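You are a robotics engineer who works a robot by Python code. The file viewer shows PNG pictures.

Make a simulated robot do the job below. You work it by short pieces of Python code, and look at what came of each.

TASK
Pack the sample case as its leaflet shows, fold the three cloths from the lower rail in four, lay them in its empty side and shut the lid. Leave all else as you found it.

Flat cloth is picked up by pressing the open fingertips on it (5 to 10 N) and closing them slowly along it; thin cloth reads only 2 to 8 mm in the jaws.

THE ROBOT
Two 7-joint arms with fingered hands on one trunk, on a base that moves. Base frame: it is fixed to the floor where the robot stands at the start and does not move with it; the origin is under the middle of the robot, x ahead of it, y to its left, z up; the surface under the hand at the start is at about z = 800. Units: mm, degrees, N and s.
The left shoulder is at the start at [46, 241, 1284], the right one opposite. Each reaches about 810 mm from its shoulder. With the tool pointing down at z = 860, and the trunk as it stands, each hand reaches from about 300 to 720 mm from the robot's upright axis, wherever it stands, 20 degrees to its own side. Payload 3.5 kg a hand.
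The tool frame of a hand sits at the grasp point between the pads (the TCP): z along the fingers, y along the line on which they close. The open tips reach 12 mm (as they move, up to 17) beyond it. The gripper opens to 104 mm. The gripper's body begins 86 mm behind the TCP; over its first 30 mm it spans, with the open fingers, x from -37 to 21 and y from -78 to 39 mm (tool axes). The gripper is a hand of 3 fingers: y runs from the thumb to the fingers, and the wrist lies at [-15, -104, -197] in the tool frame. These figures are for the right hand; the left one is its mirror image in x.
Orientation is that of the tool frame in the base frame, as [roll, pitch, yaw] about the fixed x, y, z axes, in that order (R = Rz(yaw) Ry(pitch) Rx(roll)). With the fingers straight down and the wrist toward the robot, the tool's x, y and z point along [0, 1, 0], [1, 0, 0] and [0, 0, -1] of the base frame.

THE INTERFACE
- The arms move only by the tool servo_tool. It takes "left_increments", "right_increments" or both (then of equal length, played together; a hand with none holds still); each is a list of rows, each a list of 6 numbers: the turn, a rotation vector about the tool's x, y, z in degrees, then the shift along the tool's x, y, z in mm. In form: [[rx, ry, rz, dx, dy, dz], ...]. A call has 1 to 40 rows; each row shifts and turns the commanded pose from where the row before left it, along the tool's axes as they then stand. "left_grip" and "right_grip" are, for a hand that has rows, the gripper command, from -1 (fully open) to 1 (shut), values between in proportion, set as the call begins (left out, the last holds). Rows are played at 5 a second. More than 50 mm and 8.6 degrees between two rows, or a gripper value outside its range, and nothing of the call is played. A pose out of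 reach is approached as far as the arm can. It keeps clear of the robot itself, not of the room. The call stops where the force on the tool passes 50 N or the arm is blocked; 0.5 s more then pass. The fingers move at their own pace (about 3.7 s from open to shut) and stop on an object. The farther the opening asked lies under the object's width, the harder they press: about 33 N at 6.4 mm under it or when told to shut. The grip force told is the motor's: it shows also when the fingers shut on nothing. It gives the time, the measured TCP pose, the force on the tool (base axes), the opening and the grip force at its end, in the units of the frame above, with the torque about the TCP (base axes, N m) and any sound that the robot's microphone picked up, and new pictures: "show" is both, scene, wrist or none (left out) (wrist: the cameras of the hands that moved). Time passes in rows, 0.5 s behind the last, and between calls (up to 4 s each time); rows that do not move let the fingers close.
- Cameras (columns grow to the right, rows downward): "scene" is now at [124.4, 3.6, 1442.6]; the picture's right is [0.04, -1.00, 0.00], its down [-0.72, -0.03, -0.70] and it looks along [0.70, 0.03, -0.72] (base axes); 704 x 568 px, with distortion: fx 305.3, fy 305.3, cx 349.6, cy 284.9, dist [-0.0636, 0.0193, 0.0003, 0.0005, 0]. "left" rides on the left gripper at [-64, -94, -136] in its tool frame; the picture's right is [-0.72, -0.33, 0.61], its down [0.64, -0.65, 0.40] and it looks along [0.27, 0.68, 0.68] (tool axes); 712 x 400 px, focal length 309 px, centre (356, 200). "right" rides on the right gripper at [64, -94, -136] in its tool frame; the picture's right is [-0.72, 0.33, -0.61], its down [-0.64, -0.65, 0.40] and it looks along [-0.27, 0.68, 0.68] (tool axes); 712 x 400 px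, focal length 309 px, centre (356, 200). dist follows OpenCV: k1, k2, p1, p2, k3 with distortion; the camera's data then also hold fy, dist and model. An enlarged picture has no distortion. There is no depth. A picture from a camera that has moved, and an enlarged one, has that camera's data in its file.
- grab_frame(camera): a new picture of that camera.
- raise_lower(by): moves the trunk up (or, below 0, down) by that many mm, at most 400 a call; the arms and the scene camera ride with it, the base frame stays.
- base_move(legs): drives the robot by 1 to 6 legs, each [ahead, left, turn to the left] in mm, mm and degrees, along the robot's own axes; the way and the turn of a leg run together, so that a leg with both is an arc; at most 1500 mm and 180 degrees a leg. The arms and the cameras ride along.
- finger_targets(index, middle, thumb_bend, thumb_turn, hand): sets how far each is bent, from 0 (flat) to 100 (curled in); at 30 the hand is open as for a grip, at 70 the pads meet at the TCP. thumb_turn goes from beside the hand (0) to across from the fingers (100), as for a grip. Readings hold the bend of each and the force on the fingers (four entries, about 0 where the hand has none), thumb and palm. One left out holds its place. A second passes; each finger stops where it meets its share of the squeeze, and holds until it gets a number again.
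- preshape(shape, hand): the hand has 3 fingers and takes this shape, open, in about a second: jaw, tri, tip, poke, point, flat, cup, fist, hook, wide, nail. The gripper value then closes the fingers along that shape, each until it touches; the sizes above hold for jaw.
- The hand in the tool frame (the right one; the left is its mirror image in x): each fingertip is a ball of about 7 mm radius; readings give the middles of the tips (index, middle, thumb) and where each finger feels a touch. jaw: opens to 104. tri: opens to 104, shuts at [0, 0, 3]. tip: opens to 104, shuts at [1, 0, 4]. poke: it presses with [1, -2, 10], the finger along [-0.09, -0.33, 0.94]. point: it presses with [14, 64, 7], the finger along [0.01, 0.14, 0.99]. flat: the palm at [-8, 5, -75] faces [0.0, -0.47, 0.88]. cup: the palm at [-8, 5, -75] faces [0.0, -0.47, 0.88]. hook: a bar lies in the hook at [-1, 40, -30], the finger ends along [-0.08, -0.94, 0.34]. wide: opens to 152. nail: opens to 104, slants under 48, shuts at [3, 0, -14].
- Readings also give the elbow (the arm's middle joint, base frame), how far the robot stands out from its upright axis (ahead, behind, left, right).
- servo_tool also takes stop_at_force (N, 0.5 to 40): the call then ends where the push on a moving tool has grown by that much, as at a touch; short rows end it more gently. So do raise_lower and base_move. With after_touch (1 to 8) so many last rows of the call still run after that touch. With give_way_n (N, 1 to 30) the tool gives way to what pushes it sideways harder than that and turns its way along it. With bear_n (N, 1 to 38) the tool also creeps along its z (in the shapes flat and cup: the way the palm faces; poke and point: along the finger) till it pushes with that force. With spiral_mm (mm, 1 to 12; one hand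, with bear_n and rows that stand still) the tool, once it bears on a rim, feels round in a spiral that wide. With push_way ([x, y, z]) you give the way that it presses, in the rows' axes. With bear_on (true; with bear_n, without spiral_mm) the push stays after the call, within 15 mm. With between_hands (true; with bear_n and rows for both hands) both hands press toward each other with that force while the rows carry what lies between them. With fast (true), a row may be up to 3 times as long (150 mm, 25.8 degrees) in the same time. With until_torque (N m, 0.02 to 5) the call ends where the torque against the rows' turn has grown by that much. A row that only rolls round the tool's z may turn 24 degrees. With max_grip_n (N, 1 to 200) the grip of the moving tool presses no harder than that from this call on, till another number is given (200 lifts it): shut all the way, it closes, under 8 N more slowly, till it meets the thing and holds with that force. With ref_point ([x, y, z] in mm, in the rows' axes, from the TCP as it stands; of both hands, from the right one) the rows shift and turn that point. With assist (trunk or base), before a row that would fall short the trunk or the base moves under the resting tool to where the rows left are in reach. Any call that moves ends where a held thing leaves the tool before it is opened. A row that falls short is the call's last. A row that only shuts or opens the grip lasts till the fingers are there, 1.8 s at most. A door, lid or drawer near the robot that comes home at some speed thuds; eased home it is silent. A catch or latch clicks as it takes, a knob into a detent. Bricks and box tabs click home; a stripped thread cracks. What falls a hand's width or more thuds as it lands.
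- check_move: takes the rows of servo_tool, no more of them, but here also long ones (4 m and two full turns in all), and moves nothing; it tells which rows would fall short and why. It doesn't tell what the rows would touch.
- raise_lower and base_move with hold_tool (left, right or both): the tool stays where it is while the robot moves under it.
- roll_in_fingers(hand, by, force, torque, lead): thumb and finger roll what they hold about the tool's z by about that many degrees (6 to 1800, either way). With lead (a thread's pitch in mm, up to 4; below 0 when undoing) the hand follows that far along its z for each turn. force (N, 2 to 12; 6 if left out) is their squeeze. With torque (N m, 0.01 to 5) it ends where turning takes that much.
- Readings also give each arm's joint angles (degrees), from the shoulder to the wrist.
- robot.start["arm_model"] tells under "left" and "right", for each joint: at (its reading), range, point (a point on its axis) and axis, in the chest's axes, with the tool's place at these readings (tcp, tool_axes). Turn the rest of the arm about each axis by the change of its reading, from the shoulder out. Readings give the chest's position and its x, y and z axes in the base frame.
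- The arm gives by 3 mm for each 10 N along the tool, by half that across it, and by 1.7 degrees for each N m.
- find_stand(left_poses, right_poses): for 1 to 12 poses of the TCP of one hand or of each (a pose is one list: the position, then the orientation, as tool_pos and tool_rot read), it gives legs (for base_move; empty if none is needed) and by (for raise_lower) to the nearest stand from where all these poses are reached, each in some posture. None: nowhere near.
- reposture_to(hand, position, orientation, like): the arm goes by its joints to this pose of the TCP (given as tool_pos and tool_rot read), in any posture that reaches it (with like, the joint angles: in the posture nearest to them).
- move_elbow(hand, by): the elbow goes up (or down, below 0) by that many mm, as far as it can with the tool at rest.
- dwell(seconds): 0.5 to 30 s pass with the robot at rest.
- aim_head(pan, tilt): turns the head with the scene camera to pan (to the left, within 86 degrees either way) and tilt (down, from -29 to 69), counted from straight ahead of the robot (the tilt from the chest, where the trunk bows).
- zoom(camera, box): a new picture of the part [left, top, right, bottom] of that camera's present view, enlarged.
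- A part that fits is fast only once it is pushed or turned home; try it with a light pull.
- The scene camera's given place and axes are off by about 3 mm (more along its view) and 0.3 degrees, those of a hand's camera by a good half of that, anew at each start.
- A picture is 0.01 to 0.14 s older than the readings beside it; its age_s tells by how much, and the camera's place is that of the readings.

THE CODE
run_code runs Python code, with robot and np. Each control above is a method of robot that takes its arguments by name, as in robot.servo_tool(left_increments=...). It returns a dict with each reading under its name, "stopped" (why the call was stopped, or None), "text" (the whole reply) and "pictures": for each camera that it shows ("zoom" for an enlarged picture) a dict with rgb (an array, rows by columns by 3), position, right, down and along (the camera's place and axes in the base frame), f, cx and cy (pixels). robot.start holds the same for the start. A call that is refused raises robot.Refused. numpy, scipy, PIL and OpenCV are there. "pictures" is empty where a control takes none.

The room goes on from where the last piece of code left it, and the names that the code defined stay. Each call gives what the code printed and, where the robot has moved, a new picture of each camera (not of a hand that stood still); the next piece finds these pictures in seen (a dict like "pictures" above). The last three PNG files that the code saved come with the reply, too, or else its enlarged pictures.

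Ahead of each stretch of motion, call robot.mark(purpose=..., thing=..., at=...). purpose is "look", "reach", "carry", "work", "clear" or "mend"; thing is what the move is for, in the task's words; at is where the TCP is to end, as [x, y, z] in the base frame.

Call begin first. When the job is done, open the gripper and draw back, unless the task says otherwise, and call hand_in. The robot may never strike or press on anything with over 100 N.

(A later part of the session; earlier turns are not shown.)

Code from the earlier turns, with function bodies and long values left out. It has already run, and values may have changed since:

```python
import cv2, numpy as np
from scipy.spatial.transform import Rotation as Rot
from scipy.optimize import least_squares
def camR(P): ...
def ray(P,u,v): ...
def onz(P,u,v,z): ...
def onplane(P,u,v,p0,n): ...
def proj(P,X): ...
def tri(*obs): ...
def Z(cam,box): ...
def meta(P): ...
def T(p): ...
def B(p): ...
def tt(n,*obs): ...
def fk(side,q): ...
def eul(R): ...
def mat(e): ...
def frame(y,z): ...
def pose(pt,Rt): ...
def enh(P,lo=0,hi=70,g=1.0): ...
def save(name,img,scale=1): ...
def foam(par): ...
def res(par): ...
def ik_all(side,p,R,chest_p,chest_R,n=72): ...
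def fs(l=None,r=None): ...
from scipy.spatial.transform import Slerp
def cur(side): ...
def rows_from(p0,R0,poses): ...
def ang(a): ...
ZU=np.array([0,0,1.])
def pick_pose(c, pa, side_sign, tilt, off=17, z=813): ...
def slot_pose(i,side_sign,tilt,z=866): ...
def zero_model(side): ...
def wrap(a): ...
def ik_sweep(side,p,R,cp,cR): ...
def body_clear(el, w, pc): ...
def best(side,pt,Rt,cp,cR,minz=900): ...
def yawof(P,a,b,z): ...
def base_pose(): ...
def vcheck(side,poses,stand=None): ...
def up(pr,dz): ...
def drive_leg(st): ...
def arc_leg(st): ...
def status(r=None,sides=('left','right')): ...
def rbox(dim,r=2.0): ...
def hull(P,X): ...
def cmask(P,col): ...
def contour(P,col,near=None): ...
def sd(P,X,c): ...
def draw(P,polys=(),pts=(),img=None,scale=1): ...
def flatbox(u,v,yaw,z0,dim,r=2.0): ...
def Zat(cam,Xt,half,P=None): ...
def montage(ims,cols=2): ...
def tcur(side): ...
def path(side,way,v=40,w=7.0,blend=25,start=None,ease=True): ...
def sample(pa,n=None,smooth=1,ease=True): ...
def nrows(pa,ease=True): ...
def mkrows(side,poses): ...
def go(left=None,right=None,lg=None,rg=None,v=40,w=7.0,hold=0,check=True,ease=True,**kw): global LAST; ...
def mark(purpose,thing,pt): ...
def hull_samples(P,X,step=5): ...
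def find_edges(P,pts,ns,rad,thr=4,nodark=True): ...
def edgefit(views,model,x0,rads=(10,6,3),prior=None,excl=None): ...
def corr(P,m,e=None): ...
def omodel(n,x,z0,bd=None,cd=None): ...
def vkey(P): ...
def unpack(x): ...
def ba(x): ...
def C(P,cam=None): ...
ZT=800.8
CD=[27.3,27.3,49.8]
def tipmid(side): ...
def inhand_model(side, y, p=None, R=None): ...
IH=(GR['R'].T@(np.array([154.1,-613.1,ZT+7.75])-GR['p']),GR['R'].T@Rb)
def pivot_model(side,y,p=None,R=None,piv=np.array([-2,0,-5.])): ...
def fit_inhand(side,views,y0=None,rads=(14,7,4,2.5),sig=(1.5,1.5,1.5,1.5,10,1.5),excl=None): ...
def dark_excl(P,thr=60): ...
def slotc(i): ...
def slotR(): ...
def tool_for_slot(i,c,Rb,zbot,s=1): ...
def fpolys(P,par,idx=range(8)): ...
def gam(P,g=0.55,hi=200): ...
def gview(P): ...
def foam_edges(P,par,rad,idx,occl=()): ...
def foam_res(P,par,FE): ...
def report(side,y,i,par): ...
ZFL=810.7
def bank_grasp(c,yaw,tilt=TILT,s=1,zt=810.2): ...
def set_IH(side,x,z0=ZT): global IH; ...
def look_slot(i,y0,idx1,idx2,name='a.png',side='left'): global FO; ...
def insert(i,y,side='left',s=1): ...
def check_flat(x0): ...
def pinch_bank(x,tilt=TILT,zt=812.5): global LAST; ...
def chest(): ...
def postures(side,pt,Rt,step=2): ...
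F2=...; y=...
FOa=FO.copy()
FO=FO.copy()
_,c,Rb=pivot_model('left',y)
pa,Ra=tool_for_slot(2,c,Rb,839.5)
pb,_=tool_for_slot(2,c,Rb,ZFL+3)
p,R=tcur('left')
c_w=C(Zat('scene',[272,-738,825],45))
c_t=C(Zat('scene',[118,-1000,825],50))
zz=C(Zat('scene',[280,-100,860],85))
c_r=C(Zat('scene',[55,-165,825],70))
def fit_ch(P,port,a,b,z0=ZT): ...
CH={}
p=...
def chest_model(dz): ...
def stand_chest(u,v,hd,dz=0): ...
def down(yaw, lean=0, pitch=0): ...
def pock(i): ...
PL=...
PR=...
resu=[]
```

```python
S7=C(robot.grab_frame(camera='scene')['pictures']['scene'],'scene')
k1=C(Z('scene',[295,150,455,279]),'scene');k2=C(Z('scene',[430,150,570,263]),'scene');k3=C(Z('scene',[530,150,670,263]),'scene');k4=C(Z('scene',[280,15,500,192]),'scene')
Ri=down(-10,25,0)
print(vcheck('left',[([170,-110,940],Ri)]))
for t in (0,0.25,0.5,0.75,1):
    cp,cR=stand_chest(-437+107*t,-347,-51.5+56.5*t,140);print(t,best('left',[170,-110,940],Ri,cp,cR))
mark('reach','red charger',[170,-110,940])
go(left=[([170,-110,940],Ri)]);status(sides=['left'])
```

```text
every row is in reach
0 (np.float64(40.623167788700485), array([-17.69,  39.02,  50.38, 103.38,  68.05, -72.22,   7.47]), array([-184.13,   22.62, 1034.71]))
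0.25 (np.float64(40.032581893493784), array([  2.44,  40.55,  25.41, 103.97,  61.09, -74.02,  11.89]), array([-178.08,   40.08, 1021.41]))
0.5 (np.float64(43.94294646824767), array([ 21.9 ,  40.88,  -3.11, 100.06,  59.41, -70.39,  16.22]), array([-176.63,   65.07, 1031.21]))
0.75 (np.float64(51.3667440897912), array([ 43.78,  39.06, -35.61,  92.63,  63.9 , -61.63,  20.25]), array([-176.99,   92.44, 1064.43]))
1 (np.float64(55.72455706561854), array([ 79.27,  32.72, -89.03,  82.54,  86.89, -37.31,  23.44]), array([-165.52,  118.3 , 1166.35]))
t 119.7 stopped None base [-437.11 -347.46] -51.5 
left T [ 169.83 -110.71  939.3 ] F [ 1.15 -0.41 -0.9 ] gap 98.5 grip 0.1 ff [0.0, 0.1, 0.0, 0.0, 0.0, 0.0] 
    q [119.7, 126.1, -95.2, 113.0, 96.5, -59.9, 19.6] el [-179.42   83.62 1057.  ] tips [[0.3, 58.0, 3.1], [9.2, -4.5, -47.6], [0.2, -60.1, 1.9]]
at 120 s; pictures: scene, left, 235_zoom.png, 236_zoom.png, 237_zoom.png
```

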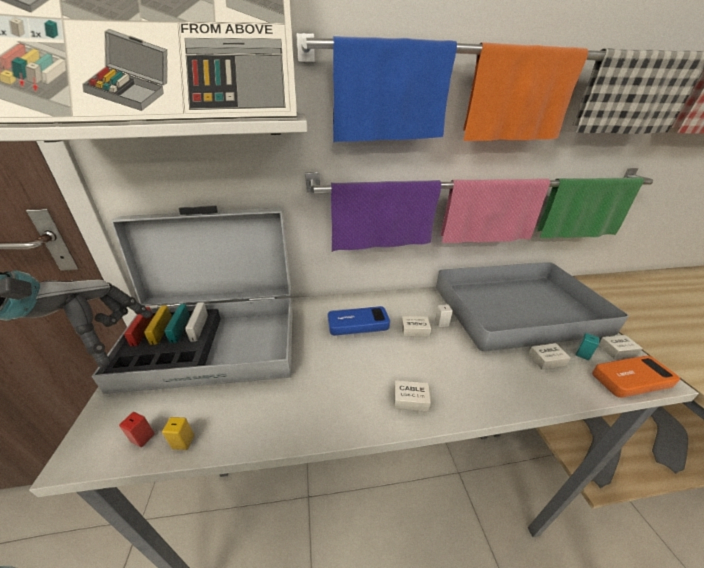

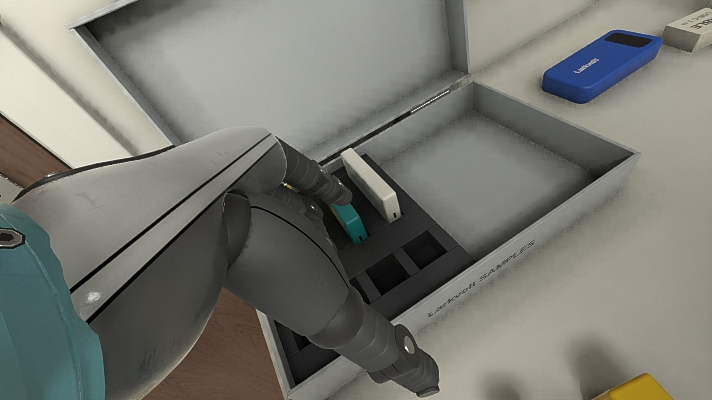

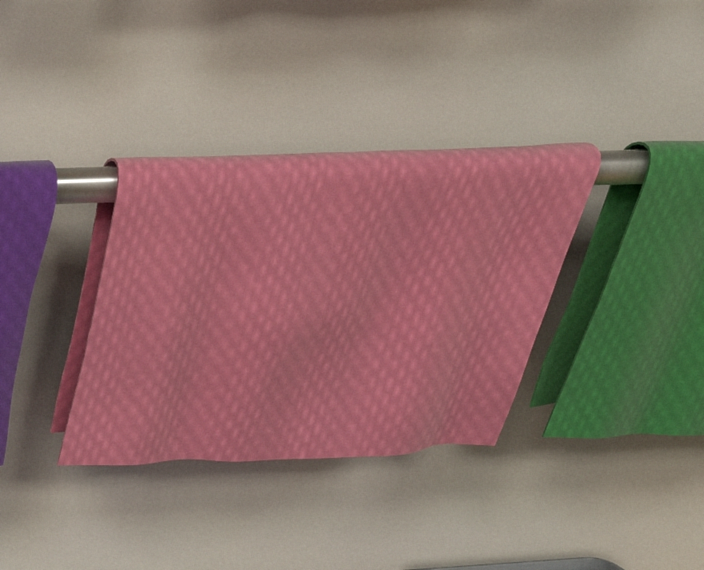

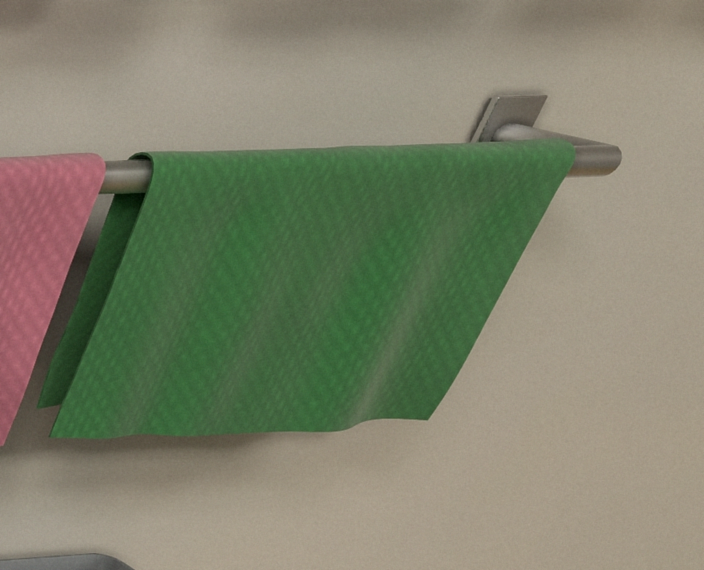

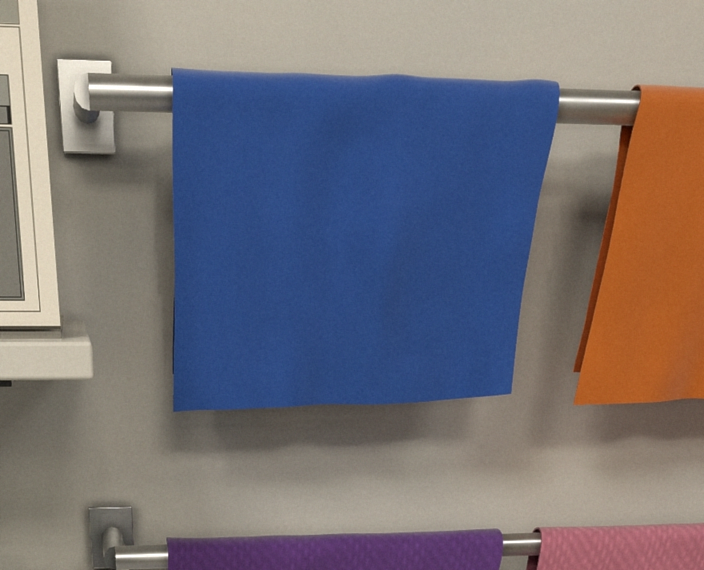

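```python
mark('reach','red charger',[170,-110,940])
LAST=robot.raise_lower(by=140,hold_tool='both');status()
SB=(-330,-345,5)
if not LAST['stopped']:
    LAST=robot.base_move(legs=[arc_leg(SB)],hold_tool='left');status()
    LAST=robot.aim_head(pan=-15,tilt=42)
print(LAST['chest position'],LAST['trunk travel left (down, up)'])
```

```text
t 122.5 stopped None base [-437.11 -347.46] -51.5 
left T [ 170.55 -111.45  938.7 ] F [ 0.27 -0.24 -1.1 ] gap 98.5 grip 0.1 ff [0.0, 0.0, 0.0, 0.1, 0.0, 0.0] 
    q [122.9, 119.2, -129.1, 102.5, 89.2, -37.0, 15.6] el [-172.15   94.94 1173.  ] tips [[0.3, 58.0, 3.1], [9.2, -4.5, -47.6], [0.2, -60.1, 1.9]]
right T [-255.05 -858.32  954.  ] F [0.17 0.15 0.3 ] gap 103.7 grip 0.0 ff [0.0, 0.0, 0.1, 0.1, 0.0, 0.0] 
    q [37.8, 67.4, -44.2, 125.9, -139.9, 70.2, -126.2] el [-624.94 -845.89 1145.  ] tips [[5.6, 58.3, 2.8], [-10.3, 58.9, 4.5], [0.6, -59.0, 2.5]]
t 130.9 stopped None base [-329.57 -347.17] 4.6 
left T [ 170.03 -111.8   939.5 ] F [ 0.66  1.01 -0.3 ] gap 98.5 grip 0.1 ff [0.0, 0.0, 0.0, 0.1, 0.1, 0.0] 
    q [97.8, 27.8, -120.9, 81.6, 113.8, -18.1, 16.4] el [-140.59  104.61 1244.  ] tips [[0.3, 58.0, 3.1], [9.2, -4.5, -47.6], [0.2, -60.1, 1.9]]
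right T [ 193.95 -477.03  955.2 ] F [ 0.25 -0.14  0.3 ] gap 103.7 grip 0.1 ff [0.2, 0.1, 0.0, 0.0, 0.0, 0.0] 
    q [37.9, 67.4, -44.2, 126.1, -139.8, 70.4, -126.1] el [ -20.44 -777.97 1145.  ] tips [[5.6, 58.3, 2.8], [-10.3, 58.9, 4.5], [0.6, -59.0, 2.5]]
[193.9, -146.9, 1249.2] [-343.0, 411.0]
at 132 s; pictures: scene, right
```

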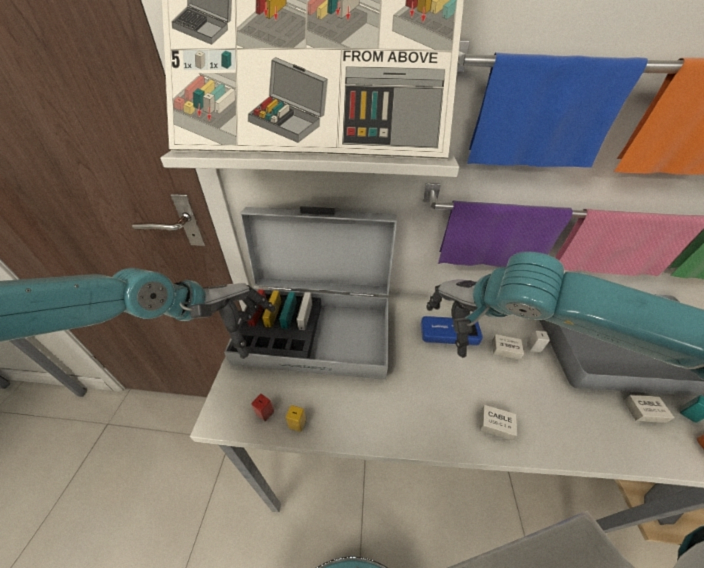

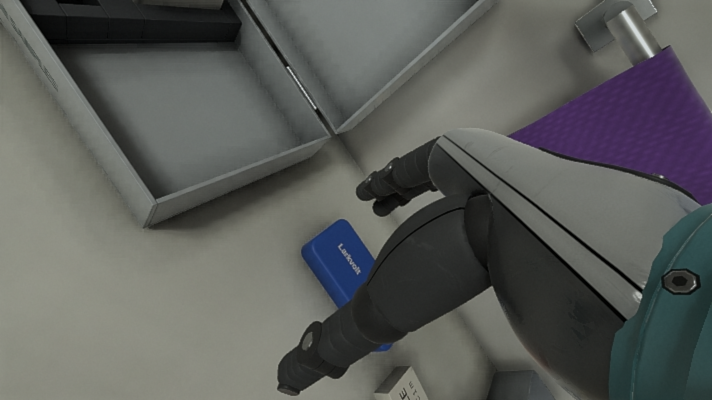

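```python
def ch_grasp(side,x,cyaw,lean=0,zt=843.5):
    R=down(cyaw,lean);off=np.array([2.0 if side=='left' else -2.0,-0.5,0]);return np.array([x[0],x[1],zt])-R@off,R
xr=[63.2,-130.8,-118.3]
pg,Rg=ch_grasp('left',xr,xr[2]+90)
mark('reach','red charger',pg)
LAST=robot.preshape(shape='jaw',hand='left')
go(left=[(pg+[0,0,60],Rg,25),(pg+[0,0,35],Rg,15)],lg=0.05,hold=1);status(sides=['left'])
def check_ch(side,x0,box=None):
    b1=C(Zat(side,[x0[0],x0[1],828],45));b2=C(Zat('scene',[x0[0],x0[1],828],50))
    x,E,m=edgefit([b1],lambda x:flatbox(x[0],x[1],x[2],x[3],CD),list(x0[:3])+[800.6],rads=(14,7,3),prior=lambda x:[(x[3]-800.6)/0.3]);print(x,m)
    x2,E2,m=edgefit([b2],lambda x:flatbox(x[0],x[1],x[2],800.8,CD),list(x0[:3]),rads=(14,7,3));print(x2,m)
    save('a.png',montage([draw(b1,[hull(b1,flatbox(*x,CD))[0]],E),draw(b2,[hull(b2,flatbox(*x2,800.8,CD))[0]],E2)]));return x
x=check_ch('left',xr)
```

```text
t 135.5 stopped None base [-329.48 -347.14] 4.6 
left T [  62.34 -132.76  878.5 ] F [-0.63  0.03 -0.1 ] gap 49.7 grip 0.1 ff [0.0, 0.0, 0.0, 0.0, 0.0, 0.0] 
    q [93.9, 33.0, -122.6, 109.7, 38.8, -32.4, 59.9] el [-161.39  123.8  1224.  ] tips [[-5.7, 31.9, 3.5], [11.1, 31.7, 3.8], [0.0, -33.4, 3.4]]
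[  63.68 -130.93 -118.95  800.36] 0.46509410248080485
[  62.81 -132.08 -118.61] 0.45015859387108037
at 136 s; pictures: scene, left, a.png
```

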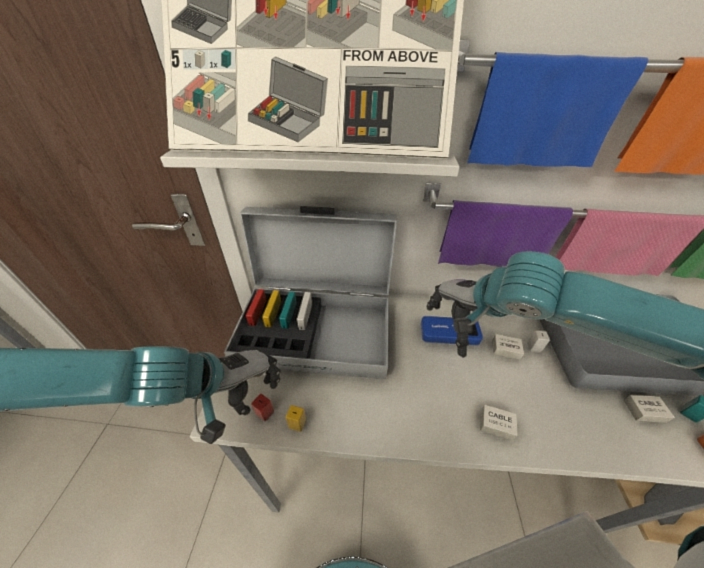

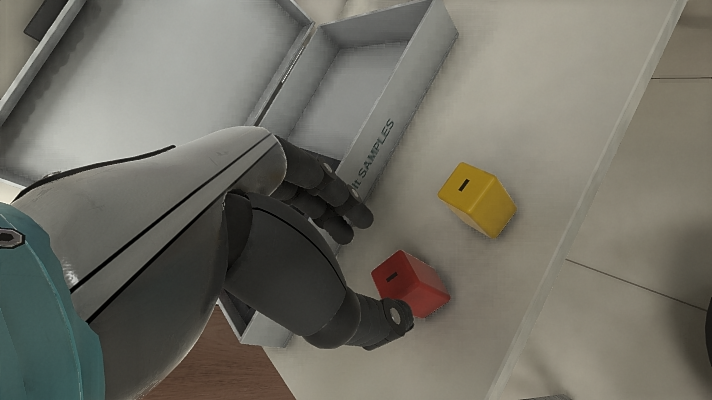

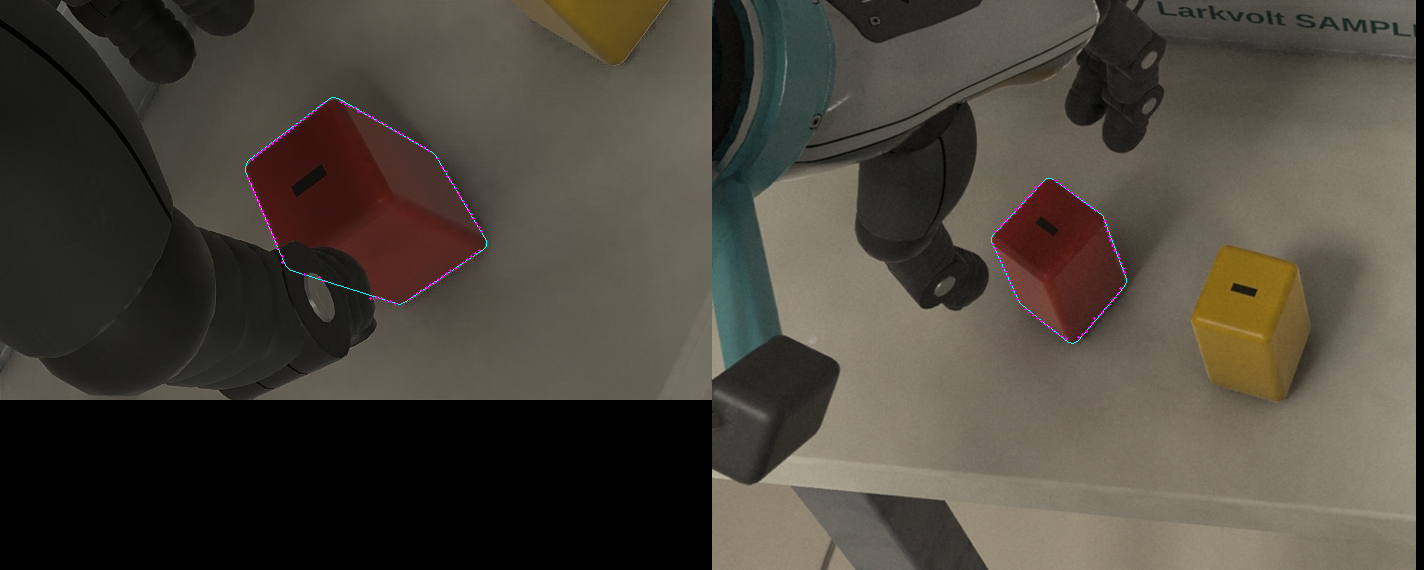

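```python
b3=C(Zat('left',[48,-201,828],45));xy,E,m=edgefit([b3],lambda x:flatbox(x[0],x[1],x[2],800.4,CD),[48,-201,-100],rads=(14,7,3));print('yellow',xy,m)
CHL=rbox(CD,2.0)
def ch_model(side,y):
    p,R=tcur(side);Rr=Rot.from_rotvec(np.radians(y[3:6])).as_matrix();Rb=Rr@IH[1];piv=np.array([0,0,2.]);c=piv+Rr@(IH[0]-piv)+y[:3]
    return B((CHL@Rb.T+c)@R.T+p),c,Rb
def pinch_ch(side,x,cyaw,lean=0,zt=845):
    global LAST,IH
    pg,Rg=ch_grasp(side,x,cyaw,lean,zt)
    go(**{side:[(pg,Rg,10)]},stop_at_force=5)
    LAST=robot.servo_tool(**{side+'_increments':[[0.]*6]*5,side+'_grip':1},max_grip_n=15);status(sides=[side]);print(LAST.get(side+'_touch'))
    p,R=tcur(side);IH=(R.T@(np.array([x[0],x[1],x[3]+CD[2]/2])-p),R.T@Rot.from_euler('z',cyaw,degrees=True).as_matrix());print(IH[0])
    return LAST[side+'_grasp_force']>10 and 22<LAST[side+'_finger_gap']<30
def tool_for_pocket(i,c,Rb,zbot,yaw=0):
    Rw=slotR()@Rot.from_euler('z',yaw,degrees=True).as_matrix();Rt=Rw@Rb.T;pc=pock(i);pc[2]=zbot+CD[2]/2
    return pc-Rt@c,Rt
def look_pocket(side,i,idx,yaw=0):
    a1=C(Zat(side,[*pock(i)[:2],850],55));a2=C(Zat('scene',[230,-105,855],75));F2=FO.copy();e2=np.zeros(6)
    for rad in (7,4,3):
        FE1=foam_edges(a1,F2,rad,idx);FE2=foam_edges(corr(a2,e2),F2,rad,idx)
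        s=least_squares(lambda x:np.r_[foam_res(a1,np.r_[x[:4],FO[4:]],FE1),foam_res(corr(a2,x[4:]),np.r_[x[:4],FO[4:]],FE2),x[4:]/[1,1,1,.1,.1,.1]*0.4,(x[:4]-FO[:4])/[1,1,.5,.15]*0.6],np.r_[F2[:4],e2],loss='cauchy',f_scale=0.6)
        F2[:4]=s.x[:4];e2=s.x[4:]
    print('foam shift',T(F2[:3])-T(FO[:3]),F2[3]-FO[3],'scene',e2,np.median(np.abs(s.fun)),len(FE1),len(FE2))
    a2c=corr(a2,e2)
    y,E,m=edgefit([a1,a2c],lambda y:ch_model(side,y)[0],np.zeros(6),rads=(12,7,4,2.5),prior=lambda y:y/np.array([2,2,2,3,3,2]));print(y,m,[len(e) for e in E])
    _,c,Rb=ch_model(side,y);p,R=tcur(side);Rw=R@Rb
    print('bottom - pocket',p+R@c-Rw[:,2]*CD[2]/2-T(foam(F2)[4+i].mean(0)),'rot',Rot.from_matrix(Rw@(slotR()@Rot.from_euler('z',yaw,degrees=True).as_matrix()).T).as_rotvec(degrees=True))
    save('a.png',montage([draw(P,fpolys(P,F2,range(4,8))+[hull(P,ch_model(side,y)[0])[0]],[],img=gam(P)) for P in (a1,a2c)]))
    return y,F2
if pinch_ch('left',x,x[2]+90):
    ph,Rh=tool_for_pocket(0,*IH,845);p1,R1_=tcur('left');mark('carry','red charger',ph)
    r=go(left=[(p1+[0,0,15],R1_,12),(p1+[10,5,70],R1_,30),(ph+[-15,-5,42],Rh),(ph+[0,0,22],Rh,20),(ph,Rh,12)],hold=1);status(sides=['left'])
    y,F2=look_pocket('left',0,[4,5,6,7])
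```

```text
yellow [  48.2  -200.94  -99.68] 0.2459498124373738
t 139.8 stopped None base [-329.48 -347.14] 4.6 
left T [  63.21 -132.52  845.1 ] F [-0.05  0.19  0.1 ] gap 21.4 grip 15.1 ff [10.4, 4.0, 0.0, 0.0, 14.3, 0.0] 
    q [88.3, 31.9, -121.9, 105.1, 34.7, -30.5, 59.7] el [-159.8   118.01 1198.  ] tips [[-5.8, 16.4, 3.8], [11.0, 17.1, 4.7], [-1.0, -21.8, 3.0]]
[[-5.8, 11.9, 4.3], [11.6, 12.2, 3.6], [0.8, -15.6, 3.5]]
[ 1.69 -0.35 19.84]
at 140 s; pictures: scene, left, 255_zoom.png
```

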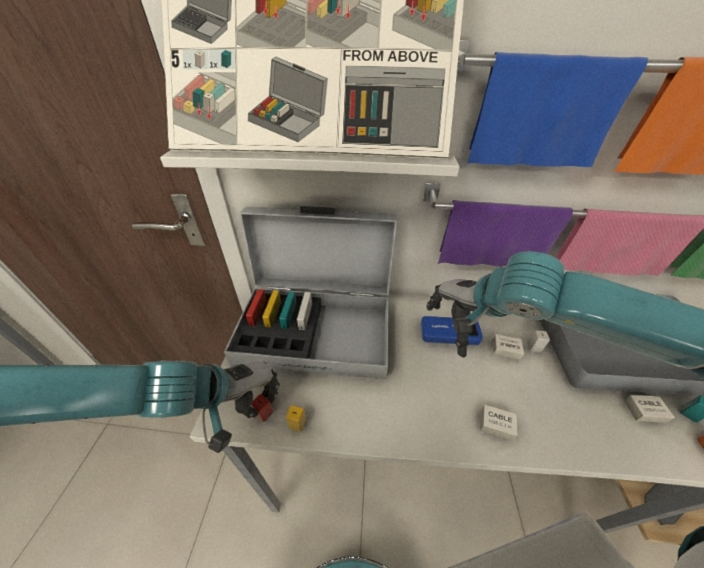

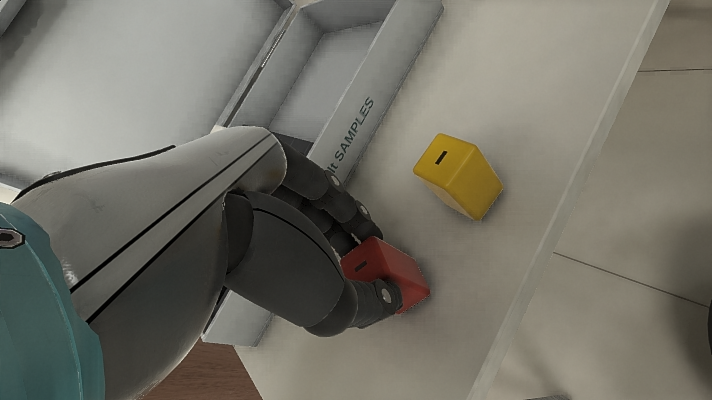

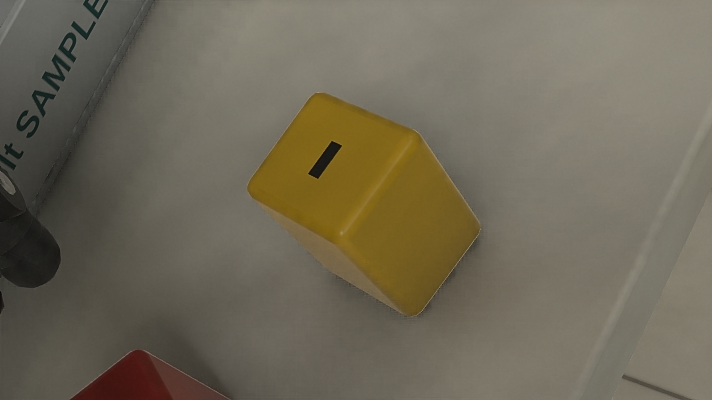

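```python
def carry_ch(side,i,name,yaw=0,mid=None):
    t=LAST[side+'_touch'];IH[0][1]=((t[0][1]+t[1][1])/2+t[2][1])/2
    ph,Rh=tool_for_pocket(i,*IH,845,yaw);p1,R1_=tcur(side);mark('carry',name,ph)
    way=[(p1+[0,0,15],R1_,12),(p1+[3,0,70],R1_,30)]+(mid(R1_,Rh) if mid else [])+[(ph+[-15,0,45],Rh),(ph+[0,0,22],Rh,20),(ph,Rh,12)]
    r=go(**{side:way},hold=1);status(sides=[side]);return r and not r['stopped']
if carry_ch('left',0,'red charger'): y,F2=look_pocket('left',0,[4,5,6,7])
```

```text
t 142.6 stopped None base [-329.48 -347.14] 4.6 
left T [216.51 -48.28 889.9 ] F [0.01 0.73 0.1 ] gap 21.2 grip 14.7 ff [10.8, 3.7, 0.1, 0.0, 14.3, 0.0] 
    q [93.8, 18.5, -121.2, 71.3, 63.7, -31.6, 56.3] el [-111.35   65.96 1224.  ] tips [[-5.8, 16.4, 3.8], [11.0, 17.1, 4.7], [-0.6, -21.1, 2.6]]
foam shift [ 0.36 -1.94  0.17] -0.301846920349897 scene [ 0.38 -1.23  0.12  0.09  0.09 -0.03] 0.16036599048030417 10 16
[-0.27 -1.5  -0.93  0.12  0.29  0.61] 0.14864481246644345 [82, 52]
bottom - pocket [-0.92  0.49 10.07] rot [ 0.79  0.11 -0.86]
at 143 s; pictures: scene, left, a.png
```

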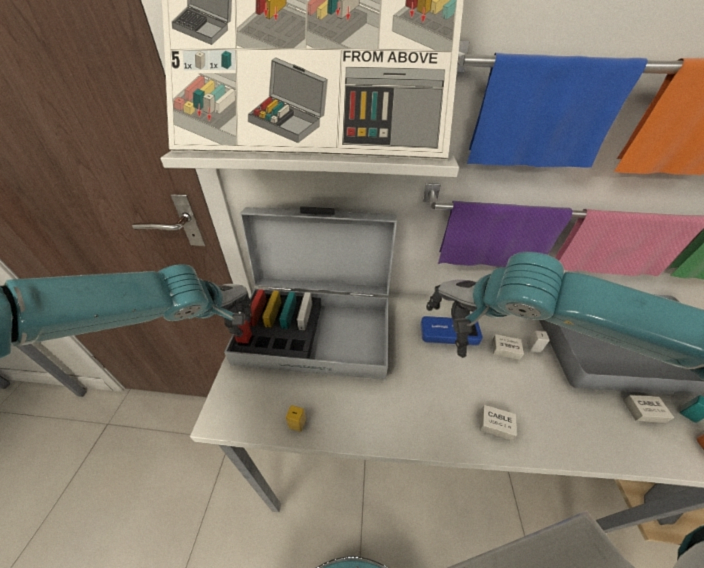

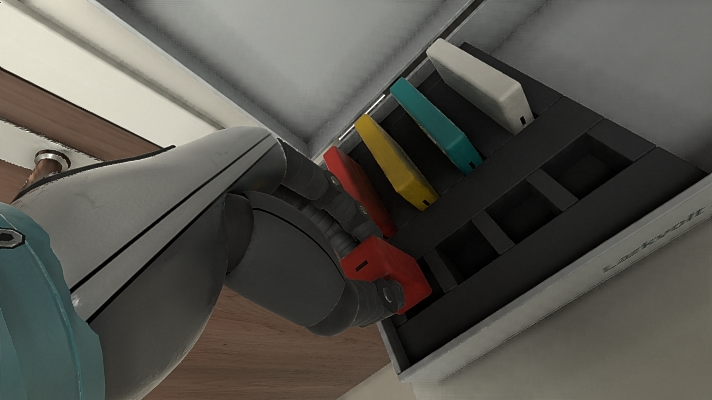

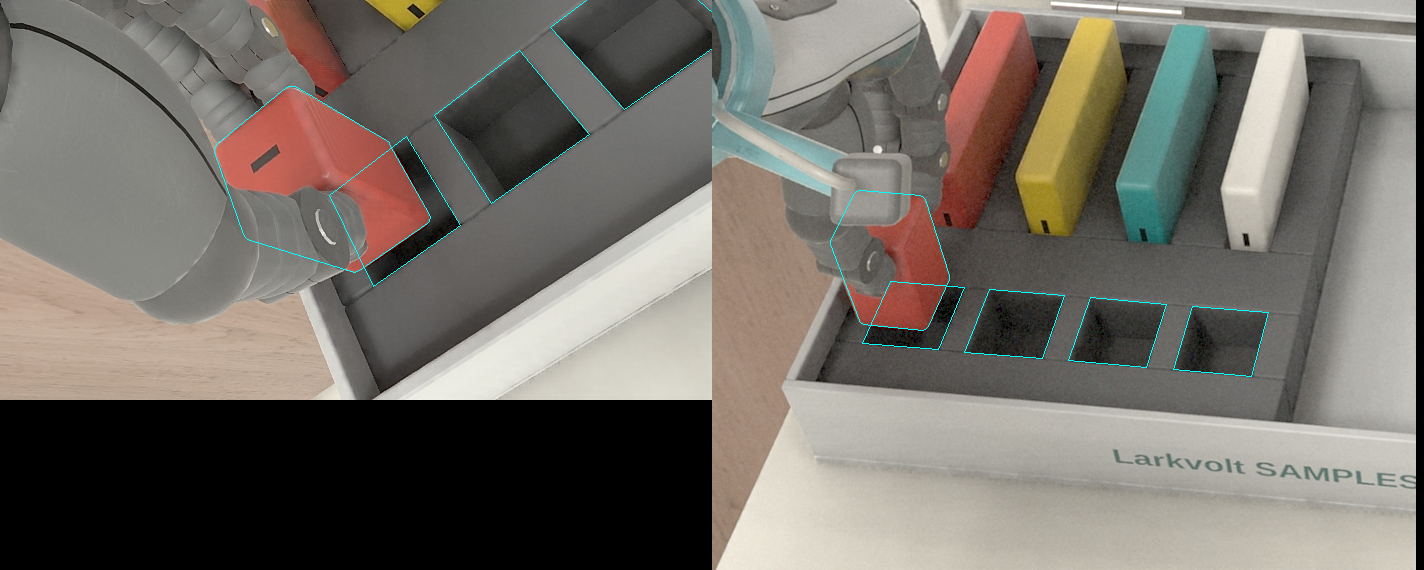

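```python
def put_ch(side,i,y,name,yaw=0):
    global LAST
    _,c,Rb=ch_model(side,y);pa,Ra=tool_for_pocket(i,c,Rb,840,yaw);pb,_=tool_for_pocket(i,c,Rb,ZFL-0.5,yaw)
    go(**{side:[(pa,Ra,3.5),(pb,Ra,4.8)]},stop_at_force=4,ease=False);status(sides=[side])
    p,R=tcur(side);dep=(p-pb)[2];print('above floor',dep-0.5)
    if dep>8: return False
    mark('clear',name,p+[0,0,50])
    LAST=robot.servo_tool(**{side+'_increments':[[0.]*6]*2,side+'_grip':0.33});status(sides=[side]);return True
FO=F2.copy()
ok=put_ch('left',0,y,'red charger')
```

```text
t 144.5 stopped None base [-329.48 -347.14] 4.6 
left T [216.95 -48.37 855.  ] F [-0.63  0.03  1.2 ] gap 21.1 grip 14.9 ff [10.3, 4.2, 0.0, 0.0, 15.0, 0.1] 
    q [89.6, 16.5, -122.3, 66.4, 61.6, -28.1, 58.3] el [-107.75   56.57 1201.  ] tips [[-5.8, 16.4, 3.8], [11.0, 17.1, 4.7], [-0.1, -21.2, 2.8]]
above floor 0.48315969204827525
t 146.1 stopped None base [-329.48 -347.14] 4.6 
left T [216.36 -47.7  854.1 ] F [-2.61  1.57  0.3 ] gap 36.0 grip 0.1 ff [0.1, 2.3, 0.0, 0.1, 0.1, 0.0] 
    q [89.4, 16.6, -122.3, 66.4, 61.2, -28.2, 58.7] el [-107.75   56.57 1200.  ] tips [[-6.3, 25.0, 4.0], [11.3, 26.0, 4.8], [-0.6, -25.6, 3.1]]
at 146 s; pictures: scene, left
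```

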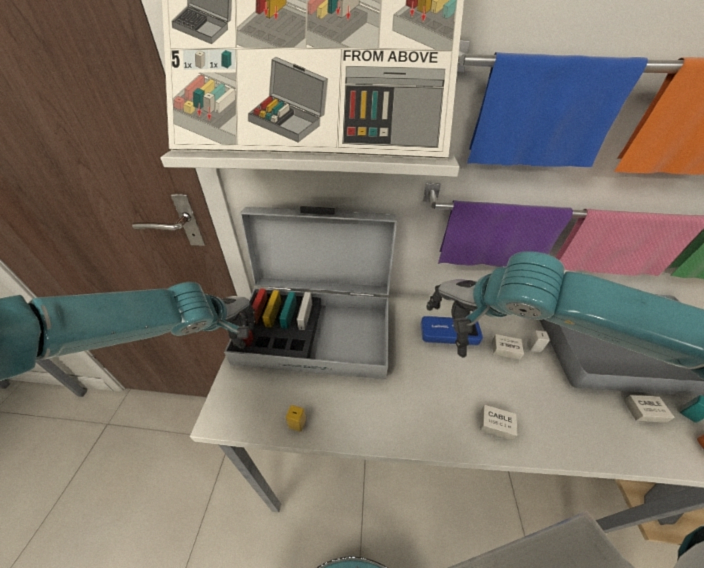

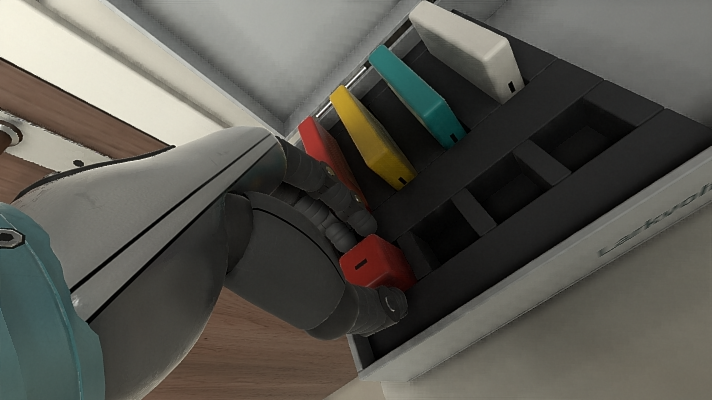

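```python
def out_ch(side,d=(-3,0,0)):
    p,R=tcur(side);go(**{side:[(p+d+np.array([0,0,4.]),R,4),(p+d+np.array([0,0,32.]),R,16)]},ease=False)
out_ch('left')
x=np.r_[xy,800.4];pg,Rg=ch_grasp('left',x,x[2]+90,zt=845);mark('reach','yellow charger',pg)
p,R=tcur('left')
go(left=[(p+[-20,-10,25],R),(pg+[10,10,60],Rg),(pg+[0,0,25],Rg,20)],lg=0.05);status(sides=['left'])
pinch_ch('left',x,x[2]+90)
t=LAST['left_touch']
if all(t) and 25<(t[0][1]+t[1][1])/2-t[2][1]<30 and carry_ch('left',1,'yellow charger'): y,F2=look_pocket('left',1,[5,6,7])
```

```text
t 149.4 stopped None base [-329.48 -347.14] 4.6 
left T [  48.27 -202.96  870.  ] F [-0.04  0.92  0.2 ] gap 46.3 grip 0.1 ff [0.0, 0.1, 0.1, 0.0, 0.1, 0.0] 
    q [88.0, 19.9, -119.2, 114.0, 27.3, -58.6, 91.7] el [-118.72   70.16 1196.  ] tips [[-5.5, 31.3, 3.8], [10.6, 31.6, 4.4], [-0.2, -32.4, 3.1]]
t 153.1 stopped None base [-329.48 -347.14] 4.6 
left T [  48.21 -202.76  844.8 ] F [-0.8  -0.11  0.6 ] gap 22.5 grip 15.0 ff [9.8, 5.3, 0.1, 0.0, 14.9, 0.0] 
    q [85.0, 18.9, -120.8, 110.7, 23.9, -56.9, 92.8] el [-118.37   65.07 1180.  ] tips [[-6.5, 19.1, 3.9], [11.2, 18.7, 3.8], [0.4, -17.8, 3.4]]
[[-6.3, 14.5, 4.0], [10.7, 14.1, 3.9], [0.2, -13.1, 2.3]]
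[ 1.9  -0.32 19.49]
t 155.9 stopped None base [-329.48 -347.14] 4.6 
left T [213.06 -89.86 890.4 ] F [-0.56  0.16  0.1 ] gap 22.5 grip 14.7 ff [9.7, 5.2, 0.0, 0.0, 14.9, 0.0] 
    q [93.0, 15.9, -118.8, 74.5, 57.6, -36.1, 63.7] el [-102.83   53.77 1220.  ] tips [[-6.5, 19.1, 3.9], [11.2, 18.7, 3.8], [0.4, -17.8, 3.4]]
foam shift [ 0.04  0.12 -0.07] -0.029730644627484537 scene [-0.32 -0.51  0.51  0.04  0.05 -0.06] 0.13107528213989586 11 11
[-0.52 -0.66 -1.12  0.99 -0.69 -0.26] 0.16259675118635641 [86, 51]
bottom - pocket [-1.19 -1.05 11.13] rot [-0.39  0.69  0.29]
at 156 s; pictures: scene, left, a.png
```

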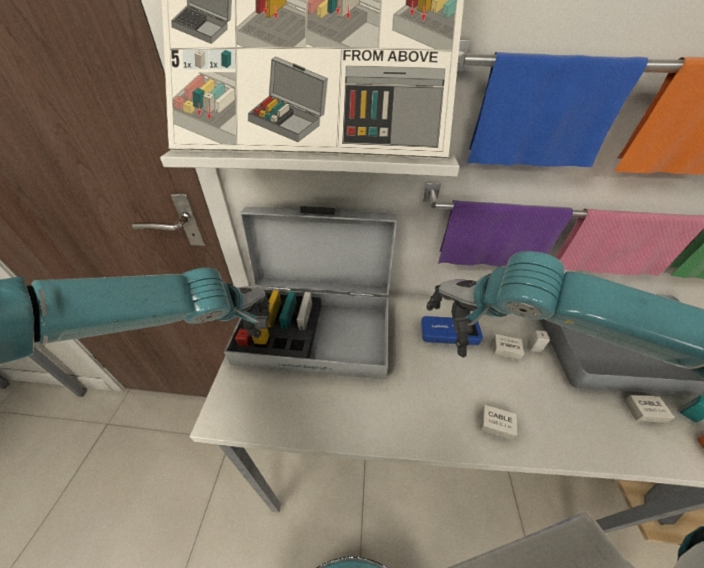

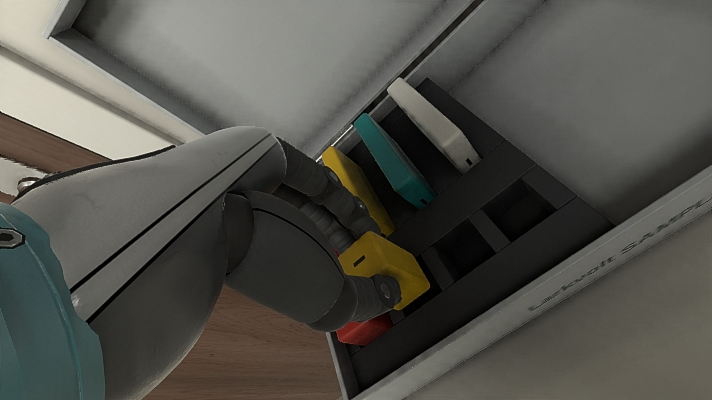

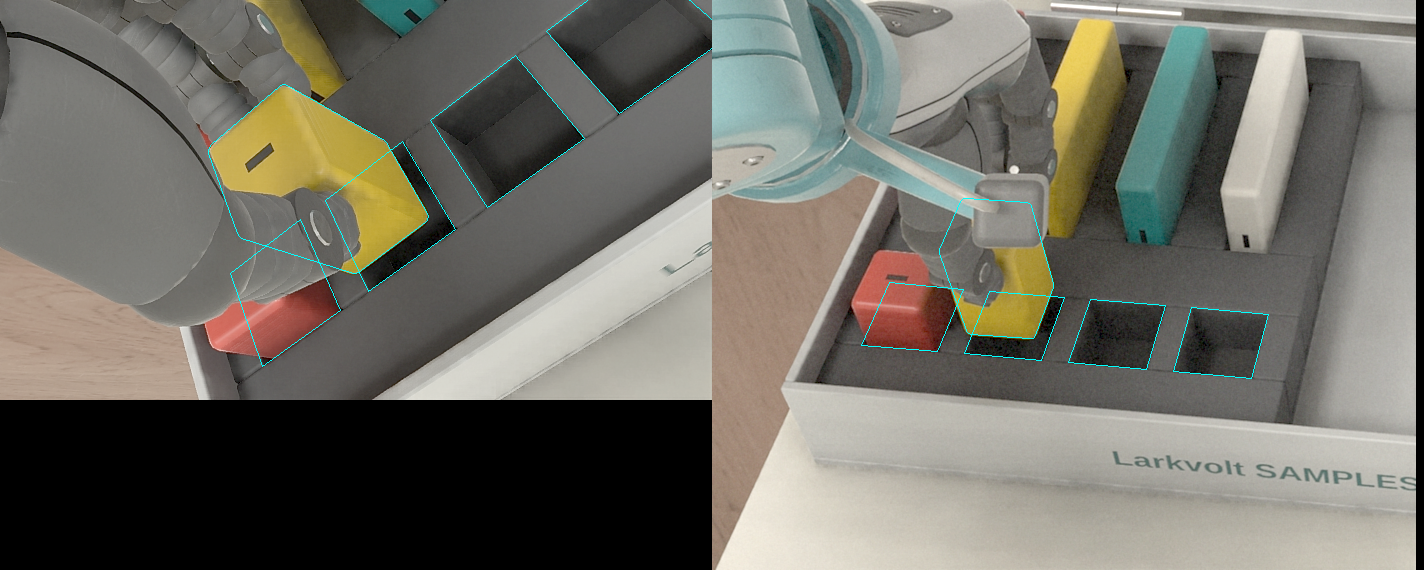

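```python
def put_ch(side,i,y,name,yaw=0):
    global LAST
    _,c,Rb=ch_model(side,y);pa,Ra=tool_for_pocket(i,c,Rb,840,yaw);pb,_=tool_for_pocket(i,c,Rb,ZFL+0.5,yaw)
    go(**{side:[(pa,Ra,3.5),(pb,Ra,4.8)]},stop_at_force=4,ease=False);status(sides=[side])
    p,R=tcur(side);dep=(p-pb)[2];print('above floor',dep+0.5)
    if dep>8: return False
    mark('clear',name,p+[0,0,50])
    LAST=robot.servo_tool(**{side+'_increments':[[0.]*6]*2,side+'_grip':0.4});status(sides=[side]);return True
FO=F2.copy()
if put_ch('left',1,y,'yellow charger'):
    out_ch('left',(-1.5,0,0))
    xw=CH['white'];pg,Rg=ch_grasp('right',xw,xw[2],zt=845);mark('reach','white charger',pg)
    p,R=tcur('left')
    go(left=[(p+[-30,15,35],R),([90,60,960],R)],right=[(pg+[-10,30,85],Rg),(pg+[0,0,42],Rg,15)],rg=0.05,hold=2);status()
    x=check_ch('right',xw)
```

```text
t 158.2 stopped None base [-329.48 -347.14] 4.6 
left T [213.05 -89.04 854.6 ] F [-0.3   0.33  0.2 ] gap 22.5 grip 15.3 ff [9.1, 5.7, 0.0, 0.0, 14.9, 0.1] 
    q [88.7, 13.9, -120.3, 69.9, 53.3, -32.8, 65.8] el [-101.16   43.86 1197.  ] tips [[-6.5, 19.1, 3.9], [10.1, 19.5, 3.7], [1.0, -18.2, 3.5]]
above floor 0.6050398658633185
t 159.6 stopped None base [-329.48 -347.14] 4.6 
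left T [212.98 -89.16 854.7 ] F [-0.42  0.4   0.7 ] gap 28.6 grip 0.1 ff [0.0, 0.4, 0.1, 0.0, 0.1, 0.0] 
    q [88.7, 13.9, -120.3, 70.0, 53.2, -32.8, 65.9] el [-101.16   43.86 1197.  ] tips [[-6.2, 20.4, 3.5], [10.0, 23.5, 3.5], [-0.2, -23.7, 3.5]]
t 163.4 stopped None base [-329.48 -347.14] 4.6 
left T [ 89.27  59.46 959.3 ] F [ 0.15 -0.17 -0.5 ] gap 28.8 grip 0.1 ff [0.1, 0.1, 0.1, 0.1, 0.1, 0.1] 
    q [107.2, 52.7, -123.3, 105.4, 59.1, -35.6, 50.3] el [-249.93  178.37 1271.9 ] tips [[-6.2, 22.4, 4.9], [11.3, 23.1, 3.8], [0.3, -23.4, 2.7]]
right T [ 278.84 -741.09  886.6 ] F [ 0.17  0.15 -0.1 ] gap 48.8 grip 0.1 ff [0.1, 0.0, 0.0, 0.0, 0.0, 0.1] 
    q [24.1, 85.7, -45.7, 89.9, -123.3, 32.3, -133.9] el [ -63.82 -824.05 1211.9 ] tips [[6.6, 31.2, 3.4], [-10.9, 31.6, 3.2], [-0.2, -31.9, 3.7]]
[ 280.07 -741.41   -3.2   801.1 ] 0.15449177225485755
[ 279.47 -744.84   -1.46] 0.480234087017962
at 163 s; pictures: scene, right, left, a.png
```

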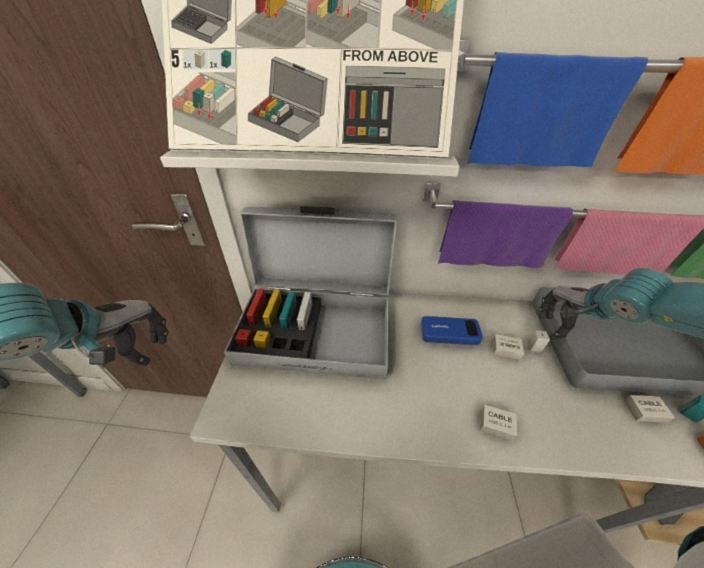

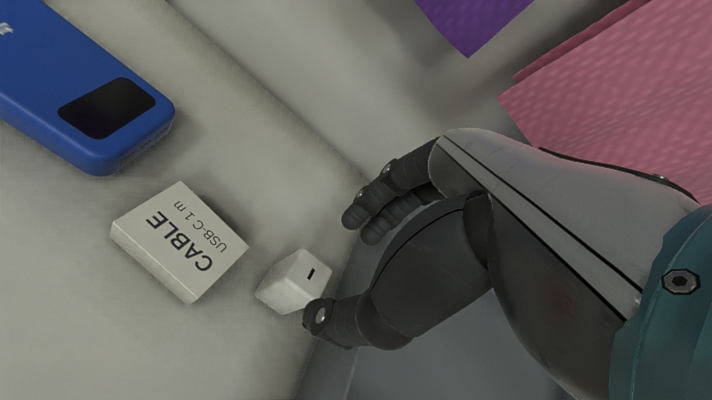

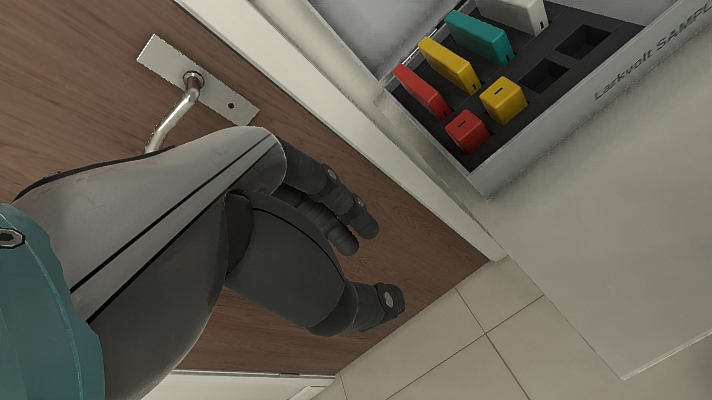

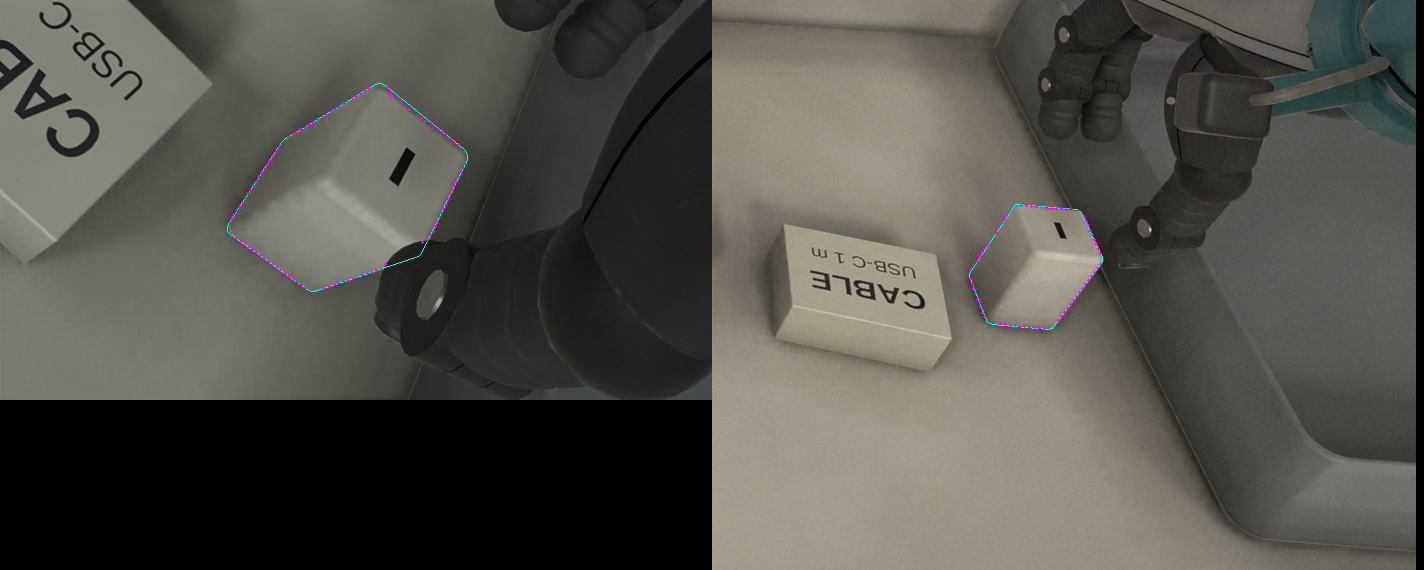

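```python
pinch_ch('right',x,x[2])
t=LAST['right_touch']
def midw(R1_,Rh): return [([200,-480,950],Slerp([0,1],Rot.from_matrix([R1_,Rh]))([0.5]).as_matrix()[0])]
if all(t) and 25<(t[0][1]+t[1][1])/2-t[2][1]<30 and carry_ch('right',3,'white charger',yaw=90,mid=midw): y,F2=look_pocket('right',3,[6,7],yaw=90)
```

```text
t 168.2 stopped None base [-329.48 -347.14] 4.6 
right T [ 281.6  -739.81  845.7 ] F [ 0.37 -0.21  0.8 ] gap 20.9 grip 14.6 ff [9.7, 4.5, 0.0, 0.0, 14.0, 0.0] 
    q [23.0, 79.6, -46.3, 84.9, -130.4, 30.8, -130.3] el [ -57.95 -815.18 1181.  ] tips [[6.2, 15.8, 4.1], [-10.9, 16.9, 3.3], [-0.5, -21.2, 2.8]]
[[6.0, 12.5, 3.9], [-10.8, 11.7, 3.8], [-0.2, -16.1, 2.7]]
[-1.66 -1.49 19.7 ]
NOT MOVED: right hand would fall short: row 16, 17, 18, 19, 20 (row 16: joint 7 at its end (1 is at the shoulder); short by 9.0 mm and 1.0 degrees; another posture of the arm reaches the last pose; with assist the robot looks for a place from which the rows are in reach)
right fingertips at the last pose, as now bent (base frame): [[726.0, -103.0, 884.0], [743.0, -106.0, 884.0], [722.0, -140.0, 885.0]]
t 168.2 stopped None base [-329.48 -347.14] 4.6 
right T [ 281.6  -739.81  845.7 ] F [ 0.37 -0.21  0.8 ] gap 20.9 grip 14.6 ff [9.7, 4.5, 0.0, 0.0, 14.0, 0.0] 
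    q [23.0, 79.6, -46.3, 84.9, -130.4, 30.8, -130.3] el [ -57.95 -815.18 1181.  ] tips [[6.2, 15.8, 4.1], [-10.9, 16.9, 3.3], [-0.5, -21.2, 2.8]]
at 168 s; pictures: scene, right
```

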